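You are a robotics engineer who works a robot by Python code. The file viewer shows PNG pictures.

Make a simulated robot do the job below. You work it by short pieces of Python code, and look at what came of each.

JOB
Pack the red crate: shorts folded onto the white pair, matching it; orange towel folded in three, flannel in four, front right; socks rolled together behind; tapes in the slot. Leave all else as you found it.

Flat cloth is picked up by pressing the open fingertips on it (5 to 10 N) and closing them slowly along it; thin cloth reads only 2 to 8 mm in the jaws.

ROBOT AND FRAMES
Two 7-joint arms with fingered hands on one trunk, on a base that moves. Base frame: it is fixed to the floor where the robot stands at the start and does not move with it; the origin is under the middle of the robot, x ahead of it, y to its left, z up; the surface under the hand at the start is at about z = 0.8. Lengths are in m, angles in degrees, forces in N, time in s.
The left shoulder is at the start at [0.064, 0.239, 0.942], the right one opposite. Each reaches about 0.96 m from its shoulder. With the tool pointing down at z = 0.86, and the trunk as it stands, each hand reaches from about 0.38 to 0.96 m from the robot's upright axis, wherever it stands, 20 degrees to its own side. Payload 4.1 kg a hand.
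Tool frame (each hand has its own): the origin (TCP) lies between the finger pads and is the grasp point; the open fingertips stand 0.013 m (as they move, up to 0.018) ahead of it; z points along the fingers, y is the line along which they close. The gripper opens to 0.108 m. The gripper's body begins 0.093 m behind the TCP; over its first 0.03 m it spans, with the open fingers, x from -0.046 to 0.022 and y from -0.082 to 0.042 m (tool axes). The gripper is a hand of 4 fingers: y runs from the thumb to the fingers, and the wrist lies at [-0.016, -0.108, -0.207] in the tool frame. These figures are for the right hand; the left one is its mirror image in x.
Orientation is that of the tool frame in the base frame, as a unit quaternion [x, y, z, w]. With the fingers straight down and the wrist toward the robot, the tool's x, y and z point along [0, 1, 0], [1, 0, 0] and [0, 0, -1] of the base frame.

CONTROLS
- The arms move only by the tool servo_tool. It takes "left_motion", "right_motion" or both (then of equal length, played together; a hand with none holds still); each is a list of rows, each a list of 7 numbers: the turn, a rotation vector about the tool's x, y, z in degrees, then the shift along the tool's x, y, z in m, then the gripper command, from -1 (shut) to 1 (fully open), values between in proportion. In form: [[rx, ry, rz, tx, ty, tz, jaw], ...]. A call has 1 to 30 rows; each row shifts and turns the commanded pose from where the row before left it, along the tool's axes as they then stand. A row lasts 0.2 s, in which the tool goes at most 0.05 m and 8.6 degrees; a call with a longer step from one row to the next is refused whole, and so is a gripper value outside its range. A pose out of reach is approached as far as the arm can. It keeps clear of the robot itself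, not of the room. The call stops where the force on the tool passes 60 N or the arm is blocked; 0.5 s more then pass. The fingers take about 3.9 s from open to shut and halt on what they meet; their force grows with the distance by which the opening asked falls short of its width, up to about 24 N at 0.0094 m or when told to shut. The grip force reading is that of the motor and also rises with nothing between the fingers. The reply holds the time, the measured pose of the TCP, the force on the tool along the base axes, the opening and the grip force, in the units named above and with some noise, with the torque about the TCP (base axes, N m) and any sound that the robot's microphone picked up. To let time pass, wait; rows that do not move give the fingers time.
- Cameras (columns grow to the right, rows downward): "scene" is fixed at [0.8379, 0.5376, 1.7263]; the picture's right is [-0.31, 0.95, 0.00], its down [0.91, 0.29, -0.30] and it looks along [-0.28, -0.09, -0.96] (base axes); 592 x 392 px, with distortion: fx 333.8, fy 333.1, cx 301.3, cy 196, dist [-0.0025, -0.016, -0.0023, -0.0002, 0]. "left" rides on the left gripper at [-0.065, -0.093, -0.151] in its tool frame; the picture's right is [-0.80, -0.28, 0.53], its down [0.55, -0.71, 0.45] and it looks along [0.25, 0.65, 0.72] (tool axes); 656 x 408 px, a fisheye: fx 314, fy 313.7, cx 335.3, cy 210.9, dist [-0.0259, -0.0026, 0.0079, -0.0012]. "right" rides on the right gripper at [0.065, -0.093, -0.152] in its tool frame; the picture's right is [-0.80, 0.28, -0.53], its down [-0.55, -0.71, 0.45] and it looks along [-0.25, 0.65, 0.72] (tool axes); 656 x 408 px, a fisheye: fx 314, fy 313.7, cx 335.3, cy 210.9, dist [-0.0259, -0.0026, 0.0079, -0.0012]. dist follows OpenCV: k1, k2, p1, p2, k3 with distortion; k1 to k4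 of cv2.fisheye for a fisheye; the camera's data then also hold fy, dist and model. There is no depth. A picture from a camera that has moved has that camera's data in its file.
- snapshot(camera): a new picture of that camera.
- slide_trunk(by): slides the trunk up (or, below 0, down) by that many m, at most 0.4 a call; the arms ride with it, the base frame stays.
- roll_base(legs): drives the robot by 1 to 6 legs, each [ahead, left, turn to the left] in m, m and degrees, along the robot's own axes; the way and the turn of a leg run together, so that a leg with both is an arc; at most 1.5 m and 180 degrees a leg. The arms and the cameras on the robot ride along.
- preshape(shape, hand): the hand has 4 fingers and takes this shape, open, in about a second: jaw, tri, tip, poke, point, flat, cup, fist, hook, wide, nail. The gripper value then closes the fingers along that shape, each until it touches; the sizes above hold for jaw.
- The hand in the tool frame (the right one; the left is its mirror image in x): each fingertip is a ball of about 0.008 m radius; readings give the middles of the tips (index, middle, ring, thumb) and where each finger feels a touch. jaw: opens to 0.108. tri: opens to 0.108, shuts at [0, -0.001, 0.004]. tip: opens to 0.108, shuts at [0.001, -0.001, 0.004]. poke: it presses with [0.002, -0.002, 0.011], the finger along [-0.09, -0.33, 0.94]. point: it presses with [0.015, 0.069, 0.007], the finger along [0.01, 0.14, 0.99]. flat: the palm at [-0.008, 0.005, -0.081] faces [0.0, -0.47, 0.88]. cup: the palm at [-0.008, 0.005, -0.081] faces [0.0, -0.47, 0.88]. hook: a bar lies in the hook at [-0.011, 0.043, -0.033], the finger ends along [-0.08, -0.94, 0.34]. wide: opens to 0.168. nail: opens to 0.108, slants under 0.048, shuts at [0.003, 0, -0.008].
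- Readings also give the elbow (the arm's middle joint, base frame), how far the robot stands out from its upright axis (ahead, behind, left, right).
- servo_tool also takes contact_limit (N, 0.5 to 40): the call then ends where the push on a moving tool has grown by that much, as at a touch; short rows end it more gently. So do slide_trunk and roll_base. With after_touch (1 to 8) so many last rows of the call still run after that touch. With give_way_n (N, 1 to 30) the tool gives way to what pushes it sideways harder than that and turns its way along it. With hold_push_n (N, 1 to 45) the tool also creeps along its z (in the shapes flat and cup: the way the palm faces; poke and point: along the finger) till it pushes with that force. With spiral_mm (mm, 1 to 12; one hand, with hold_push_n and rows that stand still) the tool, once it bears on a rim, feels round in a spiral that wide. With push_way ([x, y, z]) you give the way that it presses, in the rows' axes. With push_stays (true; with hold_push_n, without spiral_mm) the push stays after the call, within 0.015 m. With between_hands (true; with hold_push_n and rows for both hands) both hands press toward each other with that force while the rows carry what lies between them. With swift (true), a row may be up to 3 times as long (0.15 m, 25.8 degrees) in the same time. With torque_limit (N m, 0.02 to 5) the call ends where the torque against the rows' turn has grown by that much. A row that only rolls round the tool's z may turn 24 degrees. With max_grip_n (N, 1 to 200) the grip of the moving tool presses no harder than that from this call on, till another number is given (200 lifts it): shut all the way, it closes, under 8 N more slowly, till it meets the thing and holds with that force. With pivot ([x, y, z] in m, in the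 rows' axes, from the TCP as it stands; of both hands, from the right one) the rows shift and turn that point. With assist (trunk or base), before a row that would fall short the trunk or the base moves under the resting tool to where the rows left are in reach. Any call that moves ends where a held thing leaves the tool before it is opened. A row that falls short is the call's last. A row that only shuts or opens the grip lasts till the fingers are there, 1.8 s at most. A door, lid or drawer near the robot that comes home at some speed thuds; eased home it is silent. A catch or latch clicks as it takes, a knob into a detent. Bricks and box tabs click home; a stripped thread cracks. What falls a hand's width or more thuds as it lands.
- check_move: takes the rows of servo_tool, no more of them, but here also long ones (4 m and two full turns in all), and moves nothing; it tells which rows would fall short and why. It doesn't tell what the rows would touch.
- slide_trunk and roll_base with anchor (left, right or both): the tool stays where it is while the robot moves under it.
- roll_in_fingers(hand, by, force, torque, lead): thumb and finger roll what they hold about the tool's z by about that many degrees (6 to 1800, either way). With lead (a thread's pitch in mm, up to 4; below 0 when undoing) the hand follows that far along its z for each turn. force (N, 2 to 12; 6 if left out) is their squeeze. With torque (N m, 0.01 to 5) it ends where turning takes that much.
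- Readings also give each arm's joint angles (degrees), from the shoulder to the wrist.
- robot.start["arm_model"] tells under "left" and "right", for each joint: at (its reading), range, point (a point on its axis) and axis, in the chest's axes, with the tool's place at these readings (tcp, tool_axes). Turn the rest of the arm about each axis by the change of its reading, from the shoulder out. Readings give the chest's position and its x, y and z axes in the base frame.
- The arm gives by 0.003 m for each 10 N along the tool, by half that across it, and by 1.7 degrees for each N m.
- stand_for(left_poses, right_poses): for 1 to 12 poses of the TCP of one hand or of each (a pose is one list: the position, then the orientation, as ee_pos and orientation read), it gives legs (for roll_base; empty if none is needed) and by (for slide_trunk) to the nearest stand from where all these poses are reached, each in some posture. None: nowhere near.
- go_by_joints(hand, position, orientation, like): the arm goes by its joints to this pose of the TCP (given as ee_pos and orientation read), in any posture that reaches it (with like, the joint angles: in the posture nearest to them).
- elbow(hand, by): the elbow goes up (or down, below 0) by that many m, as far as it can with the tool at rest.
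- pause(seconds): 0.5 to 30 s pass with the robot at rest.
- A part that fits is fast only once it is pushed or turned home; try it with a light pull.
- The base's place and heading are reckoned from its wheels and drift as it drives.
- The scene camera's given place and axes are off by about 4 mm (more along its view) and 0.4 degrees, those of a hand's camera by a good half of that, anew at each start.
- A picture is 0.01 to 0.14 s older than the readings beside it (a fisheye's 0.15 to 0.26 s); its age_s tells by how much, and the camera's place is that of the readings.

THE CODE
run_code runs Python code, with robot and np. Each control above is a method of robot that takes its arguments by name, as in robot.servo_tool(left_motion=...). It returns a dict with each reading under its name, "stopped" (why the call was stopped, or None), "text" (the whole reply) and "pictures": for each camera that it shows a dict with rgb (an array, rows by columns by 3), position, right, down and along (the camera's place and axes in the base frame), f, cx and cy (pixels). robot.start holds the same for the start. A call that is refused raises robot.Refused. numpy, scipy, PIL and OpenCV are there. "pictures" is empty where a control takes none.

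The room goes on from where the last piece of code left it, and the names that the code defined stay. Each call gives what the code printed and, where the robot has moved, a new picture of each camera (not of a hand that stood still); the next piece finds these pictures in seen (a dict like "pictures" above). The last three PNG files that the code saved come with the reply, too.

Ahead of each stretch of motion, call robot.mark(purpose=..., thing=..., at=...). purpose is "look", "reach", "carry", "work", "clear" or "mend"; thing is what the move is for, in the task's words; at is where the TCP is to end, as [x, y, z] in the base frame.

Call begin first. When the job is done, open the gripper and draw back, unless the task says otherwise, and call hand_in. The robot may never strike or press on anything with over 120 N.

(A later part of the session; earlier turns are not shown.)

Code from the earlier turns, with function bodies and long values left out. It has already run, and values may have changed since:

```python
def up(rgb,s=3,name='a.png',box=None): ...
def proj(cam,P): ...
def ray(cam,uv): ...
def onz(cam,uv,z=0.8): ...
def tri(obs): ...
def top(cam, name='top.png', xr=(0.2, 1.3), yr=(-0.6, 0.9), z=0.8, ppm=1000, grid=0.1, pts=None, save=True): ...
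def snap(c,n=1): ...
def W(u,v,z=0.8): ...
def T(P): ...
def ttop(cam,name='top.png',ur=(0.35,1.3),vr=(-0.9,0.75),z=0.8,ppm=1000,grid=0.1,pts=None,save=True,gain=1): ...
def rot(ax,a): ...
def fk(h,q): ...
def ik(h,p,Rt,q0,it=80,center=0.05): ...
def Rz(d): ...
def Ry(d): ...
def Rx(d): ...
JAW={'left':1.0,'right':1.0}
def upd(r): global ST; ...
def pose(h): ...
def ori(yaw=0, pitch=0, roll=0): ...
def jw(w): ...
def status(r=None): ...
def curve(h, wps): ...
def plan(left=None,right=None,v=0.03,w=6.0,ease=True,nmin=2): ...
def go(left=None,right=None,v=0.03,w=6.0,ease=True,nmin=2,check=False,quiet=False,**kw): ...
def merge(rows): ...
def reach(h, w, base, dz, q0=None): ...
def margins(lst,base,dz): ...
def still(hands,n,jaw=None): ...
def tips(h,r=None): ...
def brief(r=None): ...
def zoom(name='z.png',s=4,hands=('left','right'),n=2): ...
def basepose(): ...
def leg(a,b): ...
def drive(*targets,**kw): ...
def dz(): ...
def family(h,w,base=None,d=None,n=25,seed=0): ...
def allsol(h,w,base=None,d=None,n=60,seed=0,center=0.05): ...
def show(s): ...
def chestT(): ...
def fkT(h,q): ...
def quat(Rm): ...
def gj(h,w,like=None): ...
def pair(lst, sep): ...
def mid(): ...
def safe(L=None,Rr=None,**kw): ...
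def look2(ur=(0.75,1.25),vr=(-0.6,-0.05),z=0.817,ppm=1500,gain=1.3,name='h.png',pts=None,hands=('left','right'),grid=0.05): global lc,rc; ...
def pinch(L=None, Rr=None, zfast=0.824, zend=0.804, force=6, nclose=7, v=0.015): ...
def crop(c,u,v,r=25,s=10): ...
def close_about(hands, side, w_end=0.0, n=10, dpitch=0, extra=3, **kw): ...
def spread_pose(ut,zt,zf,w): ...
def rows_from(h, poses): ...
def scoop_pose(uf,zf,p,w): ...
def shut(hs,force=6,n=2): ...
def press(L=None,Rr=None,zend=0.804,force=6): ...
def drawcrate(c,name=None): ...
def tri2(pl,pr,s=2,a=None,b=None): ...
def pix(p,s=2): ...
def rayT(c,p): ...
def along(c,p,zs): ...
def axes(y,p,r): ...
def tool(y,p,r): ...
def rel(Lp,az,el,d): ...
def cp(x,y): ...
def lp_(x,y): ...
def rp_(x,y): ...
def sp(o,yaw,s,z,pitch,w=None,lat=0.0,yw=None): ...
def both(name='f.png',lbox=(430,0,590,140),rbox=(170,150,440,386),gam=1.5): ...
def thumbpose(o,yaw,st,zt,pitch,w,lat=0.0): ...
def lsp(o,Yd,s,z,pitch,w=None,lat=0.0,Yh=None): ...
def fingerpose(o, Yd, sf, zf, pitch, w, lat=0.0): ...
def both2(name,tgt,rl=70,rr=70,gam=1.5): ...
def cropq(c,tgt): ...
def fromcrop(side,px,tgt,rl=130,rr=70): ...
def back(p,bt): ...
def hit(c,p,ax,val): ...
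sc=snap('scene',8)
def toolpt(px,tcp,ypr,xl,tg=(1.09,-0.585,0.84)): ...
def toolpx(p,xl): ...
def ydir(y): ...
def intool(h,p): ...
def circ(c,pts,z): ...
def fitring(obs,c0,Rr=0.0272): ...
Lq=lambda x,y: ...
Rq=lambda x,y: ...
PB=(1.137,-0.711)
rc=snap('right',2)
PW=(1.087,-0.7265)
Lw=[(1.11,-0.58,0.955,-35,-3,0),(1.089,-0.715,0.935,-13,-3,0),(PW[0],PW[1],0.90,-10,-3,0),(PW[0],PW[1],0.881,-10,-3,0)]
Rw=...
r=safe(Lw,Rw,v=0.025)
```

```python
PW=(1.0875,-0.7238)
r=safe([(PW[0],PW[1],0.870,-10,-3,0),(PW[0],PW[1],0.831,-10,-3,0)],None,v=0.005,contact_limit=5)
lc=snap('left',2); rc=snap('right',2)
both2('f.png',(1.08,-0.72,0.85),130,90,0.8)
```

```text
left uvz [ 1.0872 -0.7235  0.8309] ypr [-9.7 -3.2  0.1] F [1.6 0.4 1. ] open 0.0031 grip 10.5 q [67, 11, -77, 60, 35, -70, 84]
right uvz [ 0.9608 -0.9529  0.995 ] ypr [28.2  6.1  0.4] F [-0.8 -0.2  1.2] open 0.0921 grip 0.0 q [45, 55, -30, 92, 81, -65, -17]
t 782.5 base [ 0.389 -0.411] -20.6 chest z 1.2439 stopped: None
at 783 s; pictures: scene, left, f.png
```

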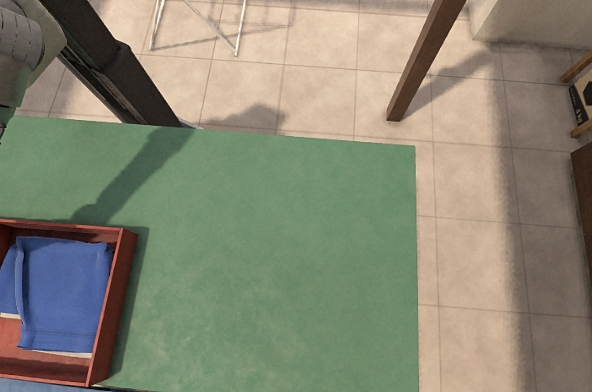

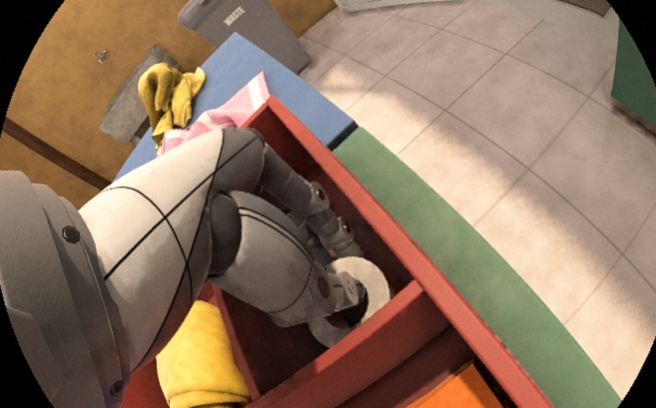

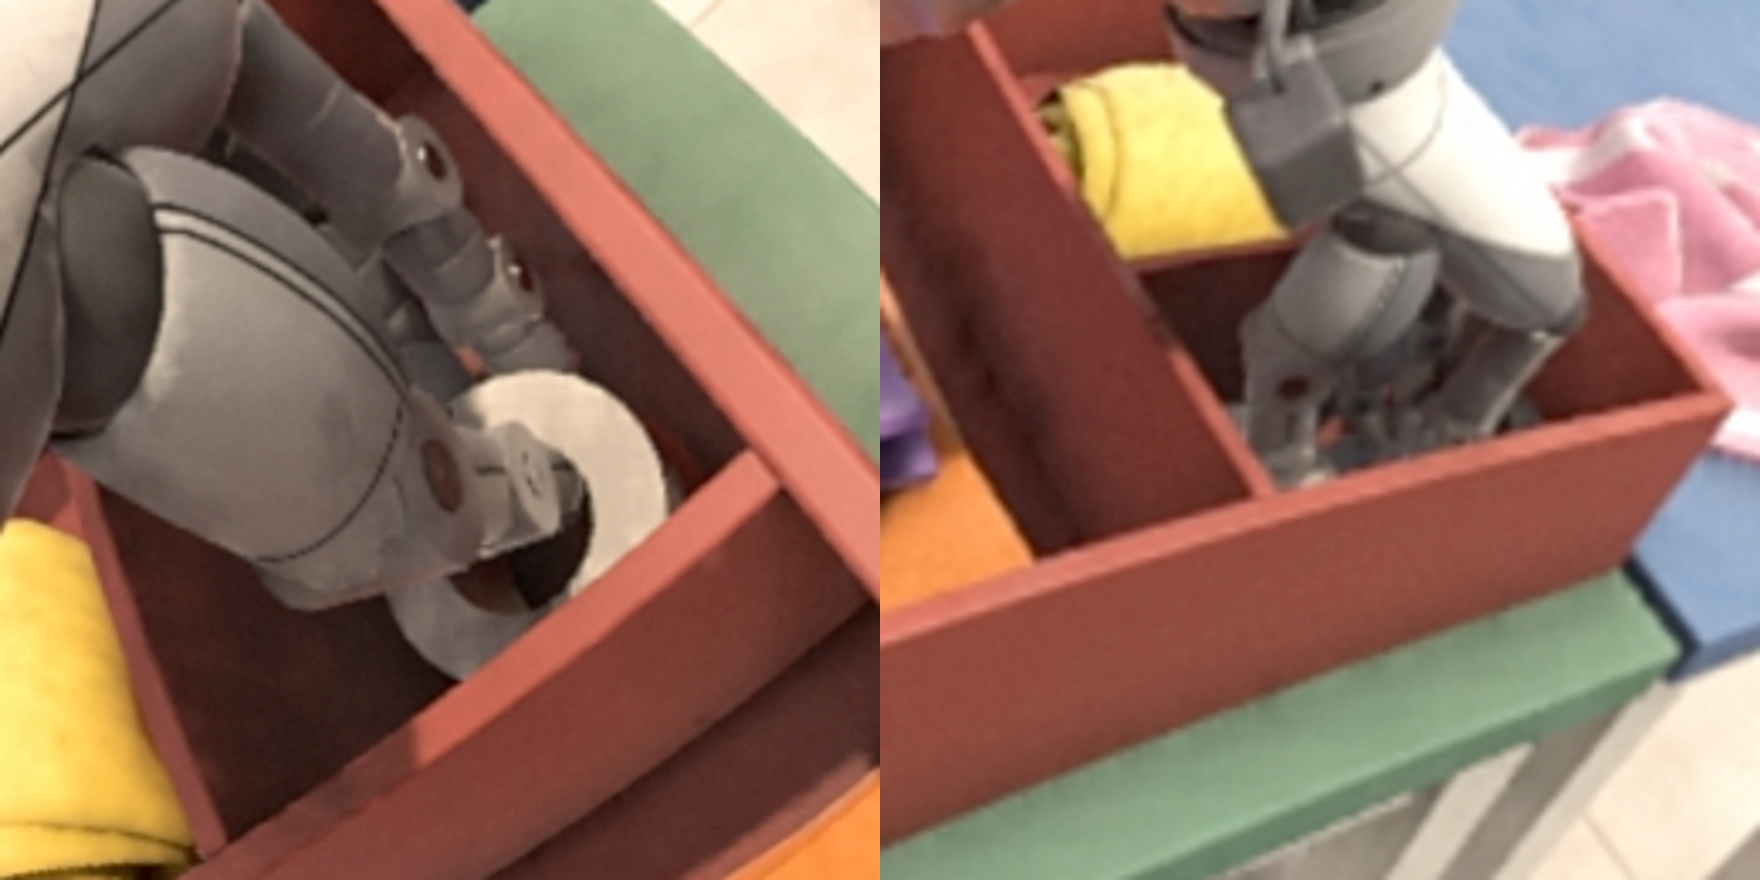

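```python
robot.mark(purpose='clear',thing='white tape',at=W(1.06,-0.68,0.96).tolist())
JAW['left']=jw(0.018)
r=upd(robot.servo_tool(left_motion=[[0,0,0,0,0,0.0015,JAW['left']],[0,0,0,0,0,0,JAW['left']],[0,0,0,0,0,0,JAW['left']]])); status()
print([l for l in r['text'].split('\n') if 'touch' in l or 'sound' in l])
r=safe([(PW[0],PW[1],0.86,-10,-3,0),(PW[0],PW[1],0.91,-10,-3,0),(1.075,-0.67,0.965,-15,-3,0,0.04)],None,v=0.015)
lc=snap('left',3); rc=snap('right',3)
up(lc['rgb'],2,'f.png'); up(rc['rgb'],4,'g.png',(0,0,340,270))
```

```text
left uvz [ 1.087  -0.7241  0.8297] ypr [-9.7 -3.2  0.1] F [2.2 0.4 0.5] open 0.015 grip 0.1 q [67, 10, -77, 60, 35, -70, 84]
right uvz [ 0.9607 -0.9529  0.995 ] ypr [28.2  6.1  0.4] F [-0.8 -0.2  1.2] open 0.0921 grip 0.1 q [45, 55, -30, 92, 81, -65, -17]
t 783.6 base [ 0.389 -0.411] -20.6 chest z 1.2439 stopped: None
[]
left uvz [ 1.0759 -0.6692  0.9647] ypr [-15.  -3.   0.] F [ 0.7 -2.2 -0.6] open 0.0371 grip 0.0 q [71, 27, -70, 88, 41, -83, 82]
right uvz [ 0.9614 -0.9525  0.9946] ypr [28.2  6.1  0.4] F [-0.4 -0.3  2.3] open 0.0921 grip 0.0 q [45, 54, -30, 92, 81, -65, -17]
t 786.7 base [ 0.389 -0.411] -20.6 chest z 1.2442 stopped: None
at 787 s; pictures: scene, left, f.png, g.png
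```

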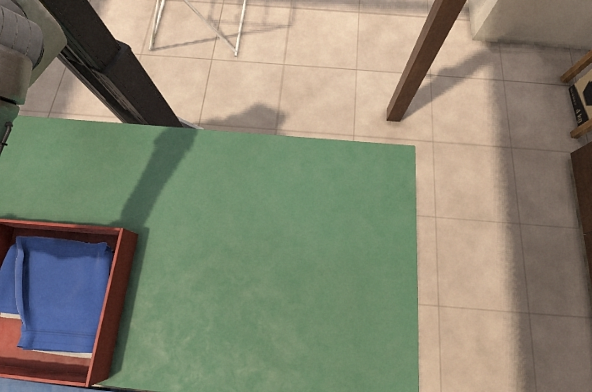

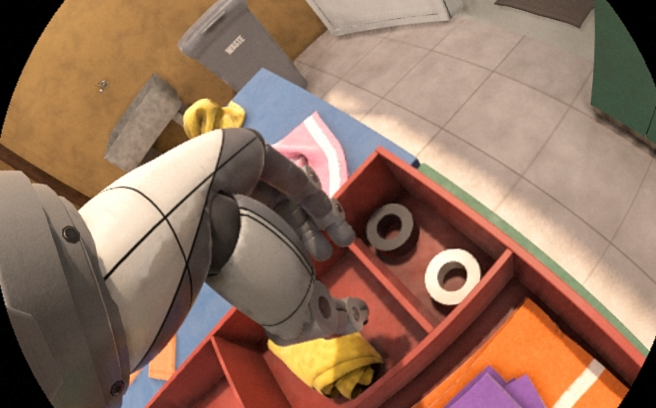

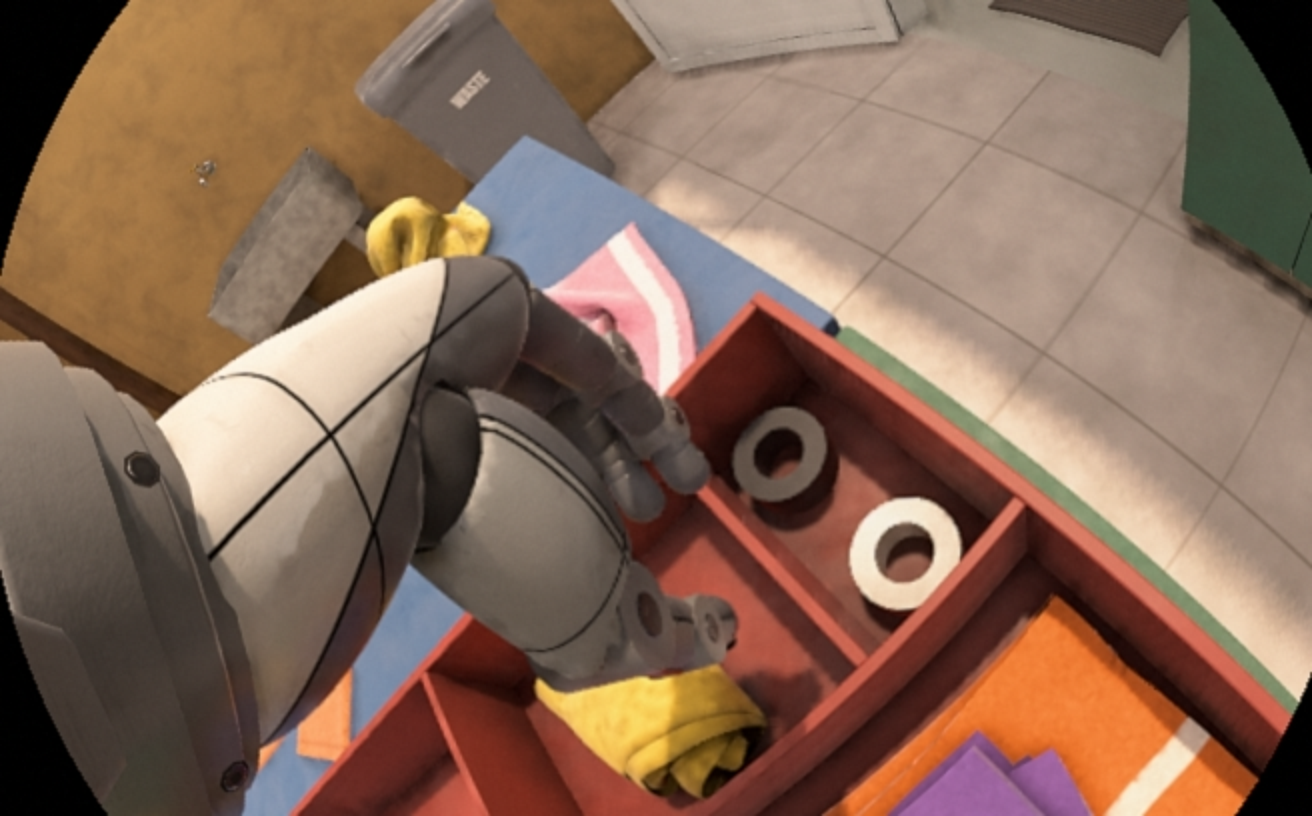

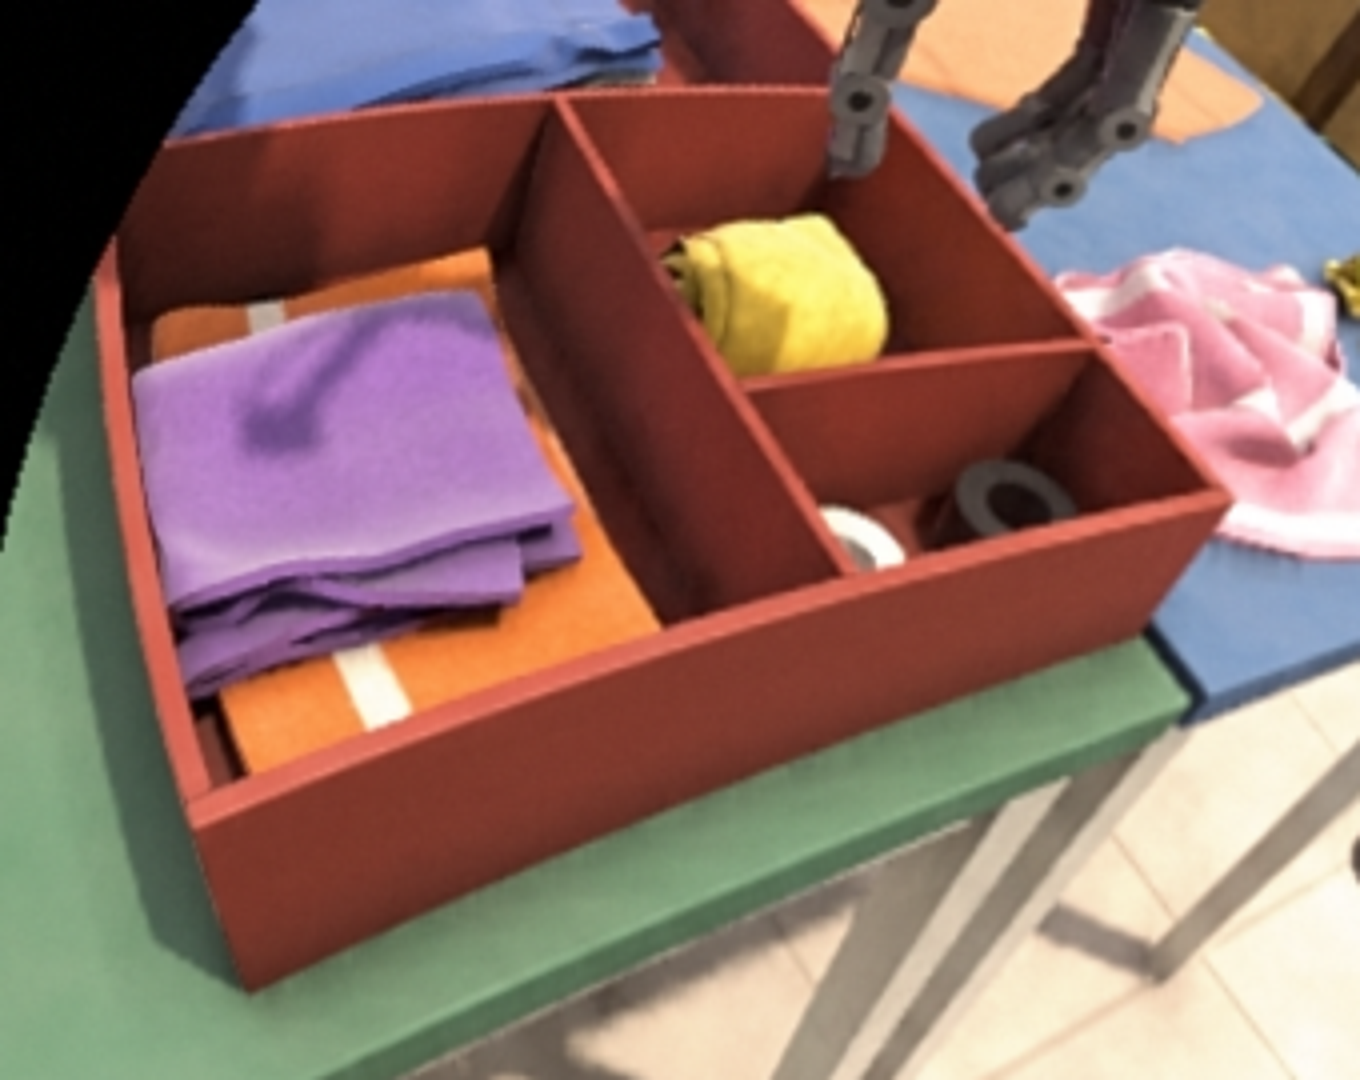

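```python
robot.mark(purpose='clear',thing='red crate',at=W(0.90,-0.33,1.06).tolist())
r=safe([(0.99,-0.52,1.02,-22,-3,0,0.08),(0.90,-0.33,1.06,-25,-5,0,0.108)],[(0.90,-0.93,1.02,28,4,0,0.108),(0.84,-0.90,1.05,28,0,0,0.108)],v=0.035)
lc=snap('left',4); rc=snap('right',4); sc=snap('scene',6)
up(lc['rgb'],2,'f.png'); up(rc['rgb'],2,'g.png')
ttop(sc,'h.png',(0.78,1.22),(-0.56,-0.08),0.83,2300,0.05)
```

```text
NOT RUN: left hand would fall short: row 11, 12, 13, 14 (row 11: joint 4, 6 at its end (1 is at the shoulder); short by 0.016 m and 0.0 degrees; another posture of the arm reaches the last pose; with assist the robot looks for a place from which the rows are in reach)
left fingertips at the last pose, as now bent (base frame): [[0.976, -0.133, 1.052], [0.98, -0.114, 1.051], [0.985, -0.097, 1.056], [0.924, -0.11, 1.058]]
right fingertips at the last pose, as now bent (base frame): [[1.06, -0.653, 1.045], 
Traceback (most recent call last):
  File "code201", line 2, in <module>
    r=safe([(0.99,-0.52,1.02,-22,-3,0,0.08),(0.90,-0.33,1.06,-25,-5,0,0.108)],[(0.90,-0.93,1.02,28,4,0,0.108),(0.84,-0.90,1.05,28,0,0,0.108)],v=0.035)
  File "code23", line 16, in safe
    print('NOT RUN:',c['text'][:500]);raise SystemExit
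                                      ^^^^^^^^^^^^^^^^
SystemExit
at 787 s; pictures: scene
```

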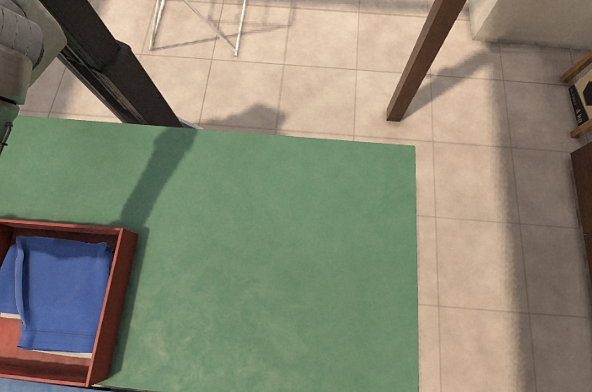

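```python
robot.mark(purpose='clear',thing='red crate',at=W(0.76,-0.245,1.0).tolist())
r=safe([(1.05,-0.58,1.0,-25,3,0,0.108)],[(0.961,-0.9525,0.995,28,6,0,0.108)],v=0.02)
r=drive((0.08,-0.20,-10))
lc=snap('left',4); rc=snap('right',4); sc=snap('scene',6)
up(lc['rgb'],2,'f.png'); up(rc['rgb'],2,'g.png')
ttop(sc,'h.png',(0.78,1.22),(-0.56,-0.08),0.83,2300,0.05)
```

```text
left uvz [ 1.0498 -0.5789  1.0002] ypr [-25.1   3.   -0.2] F [ 1.3 -0.  -0.6] open 0.0843 grip 0.0 q [65, 44, -68, 113, 37, -81, 79]
right uvz [ 0.9608 -0.9518  0.9953] ypr [27.7  5.9  0.1] F [-0.2 -1.1  1.8] open 0.1044 grip 0.1 q [45, 55, -30, 92, 80, -65, -16]
t 788.8 base [ 0.389 -0.411] -20.6 chest z 1.2439 stopped: None
left uvz [ 0.7572 -0.2408  0.9999] ypr [-14.4   2.8  -0.2] F [1.5 0.3 0.1] open 0.1044 grip 0.1 q [65, 44, -68, 113, 37, -81, 79]
right uvz [ 0.7392 -0.6239  0.9951] ypr [38.4  5.9  0. ] F [ 0.2 -0.   1.9] open 0.1044 grip 0.0 q [45, 55, -30, 92, 80, -65, -17]
t 791.8 base [ 0.077 -0.199] -9.8 chest z 1.2439 stopped: None
at 792 s; pictures: scene, right, left, f.png, g.png, h.png
```

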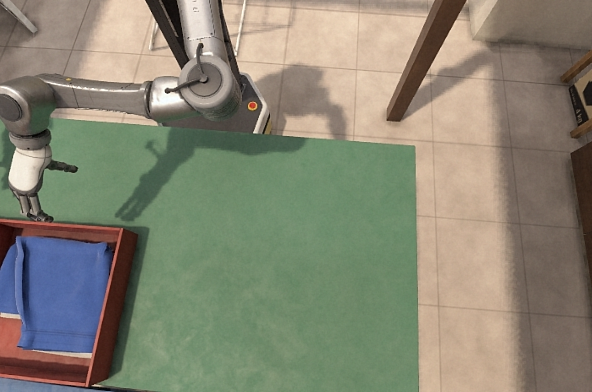

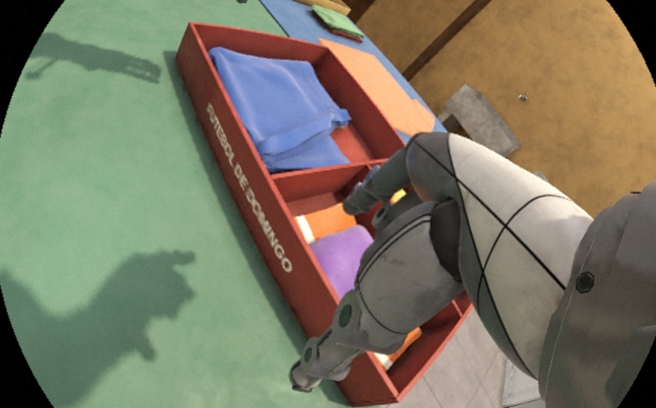

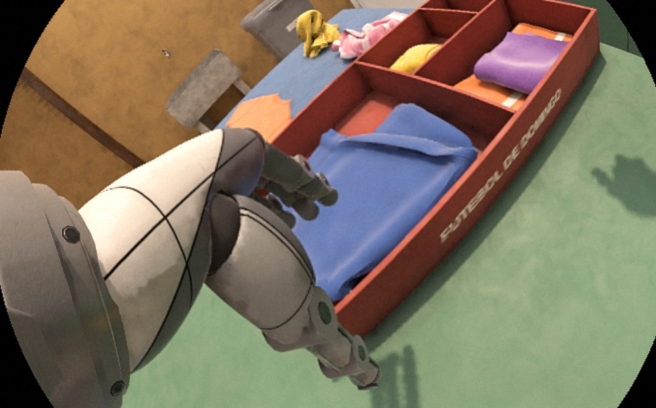

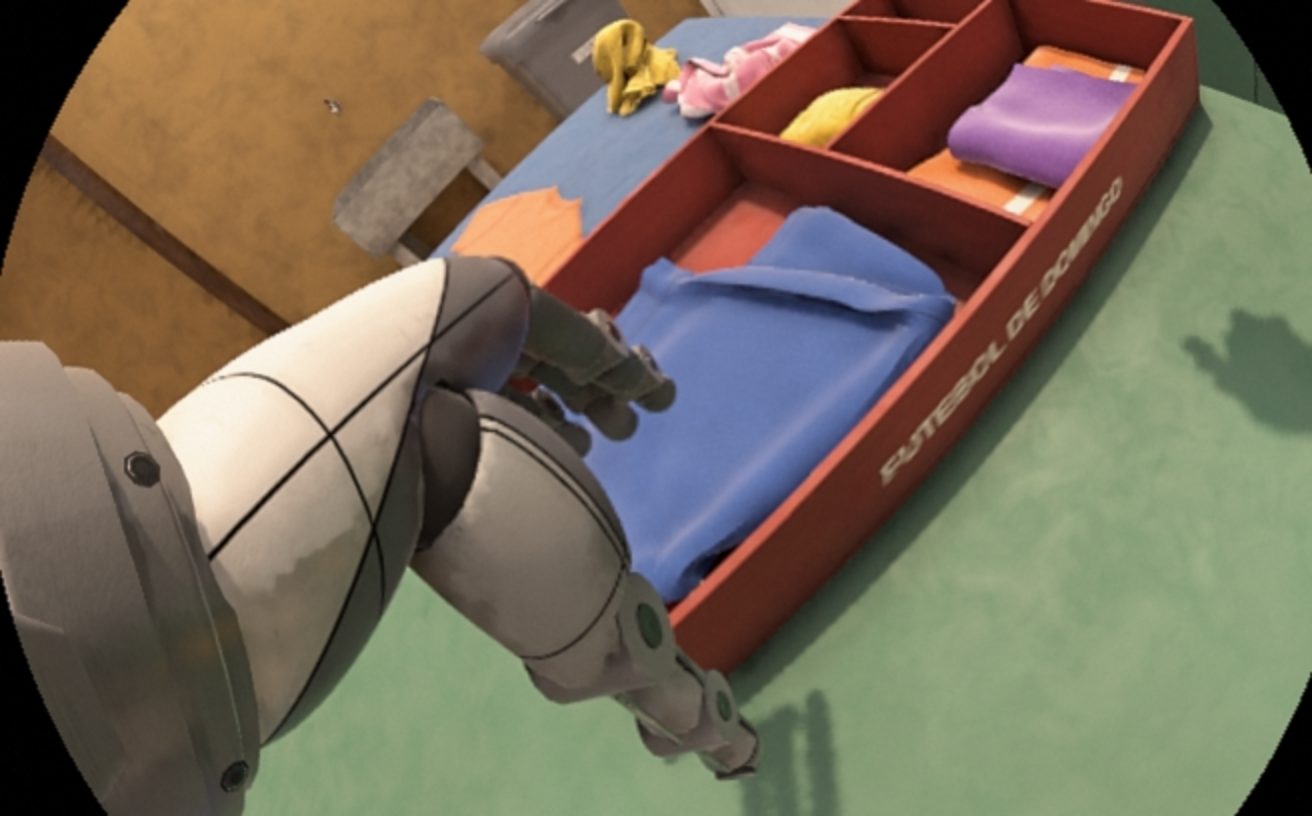

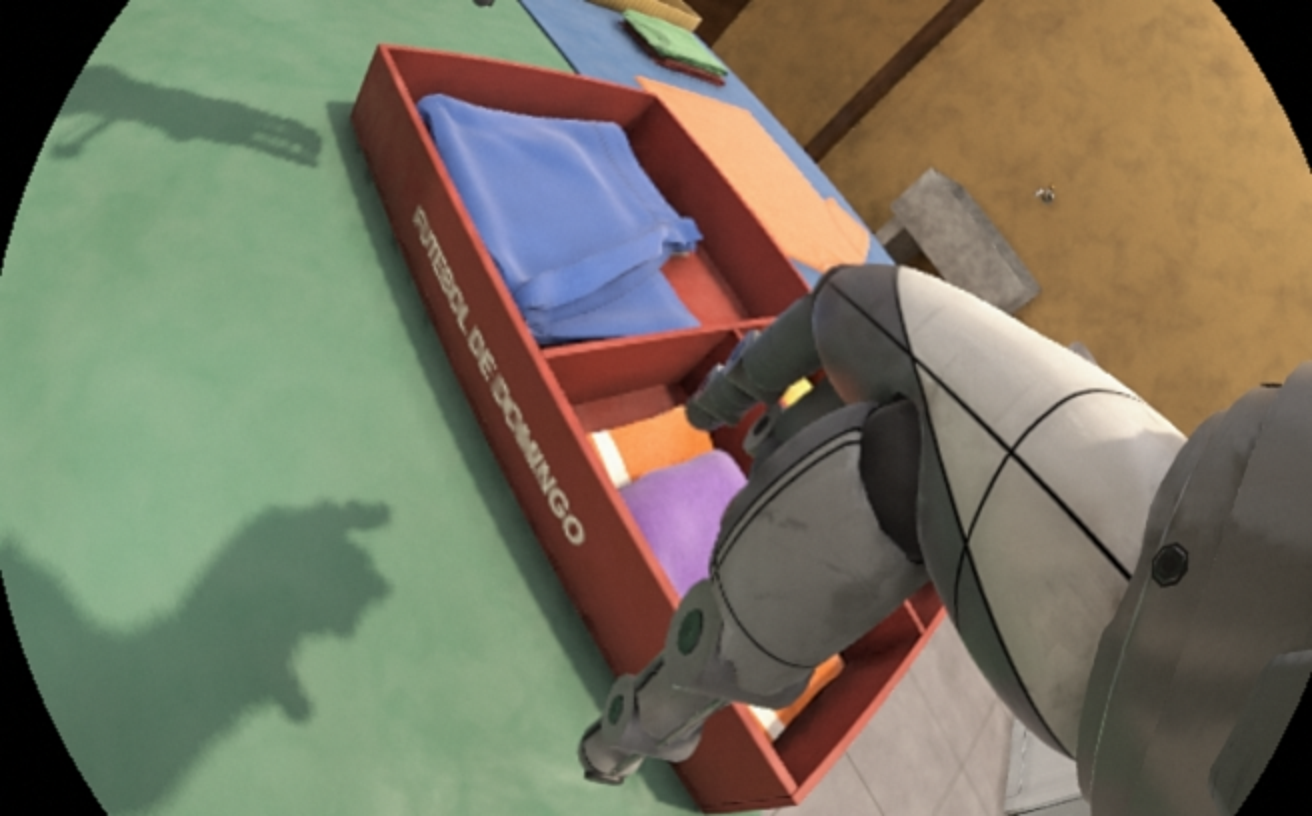

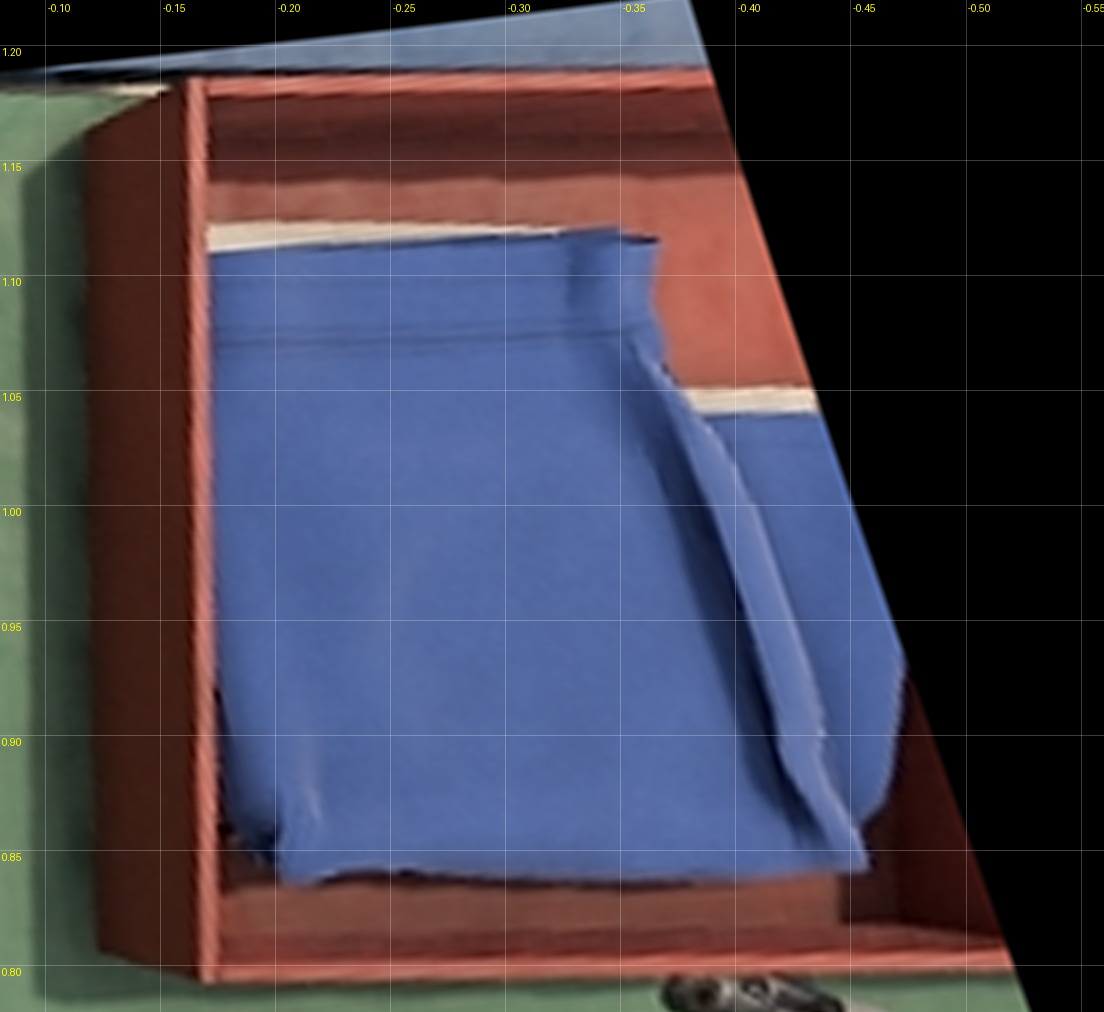

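Request:
hand_in()

```text
Handed in.
```

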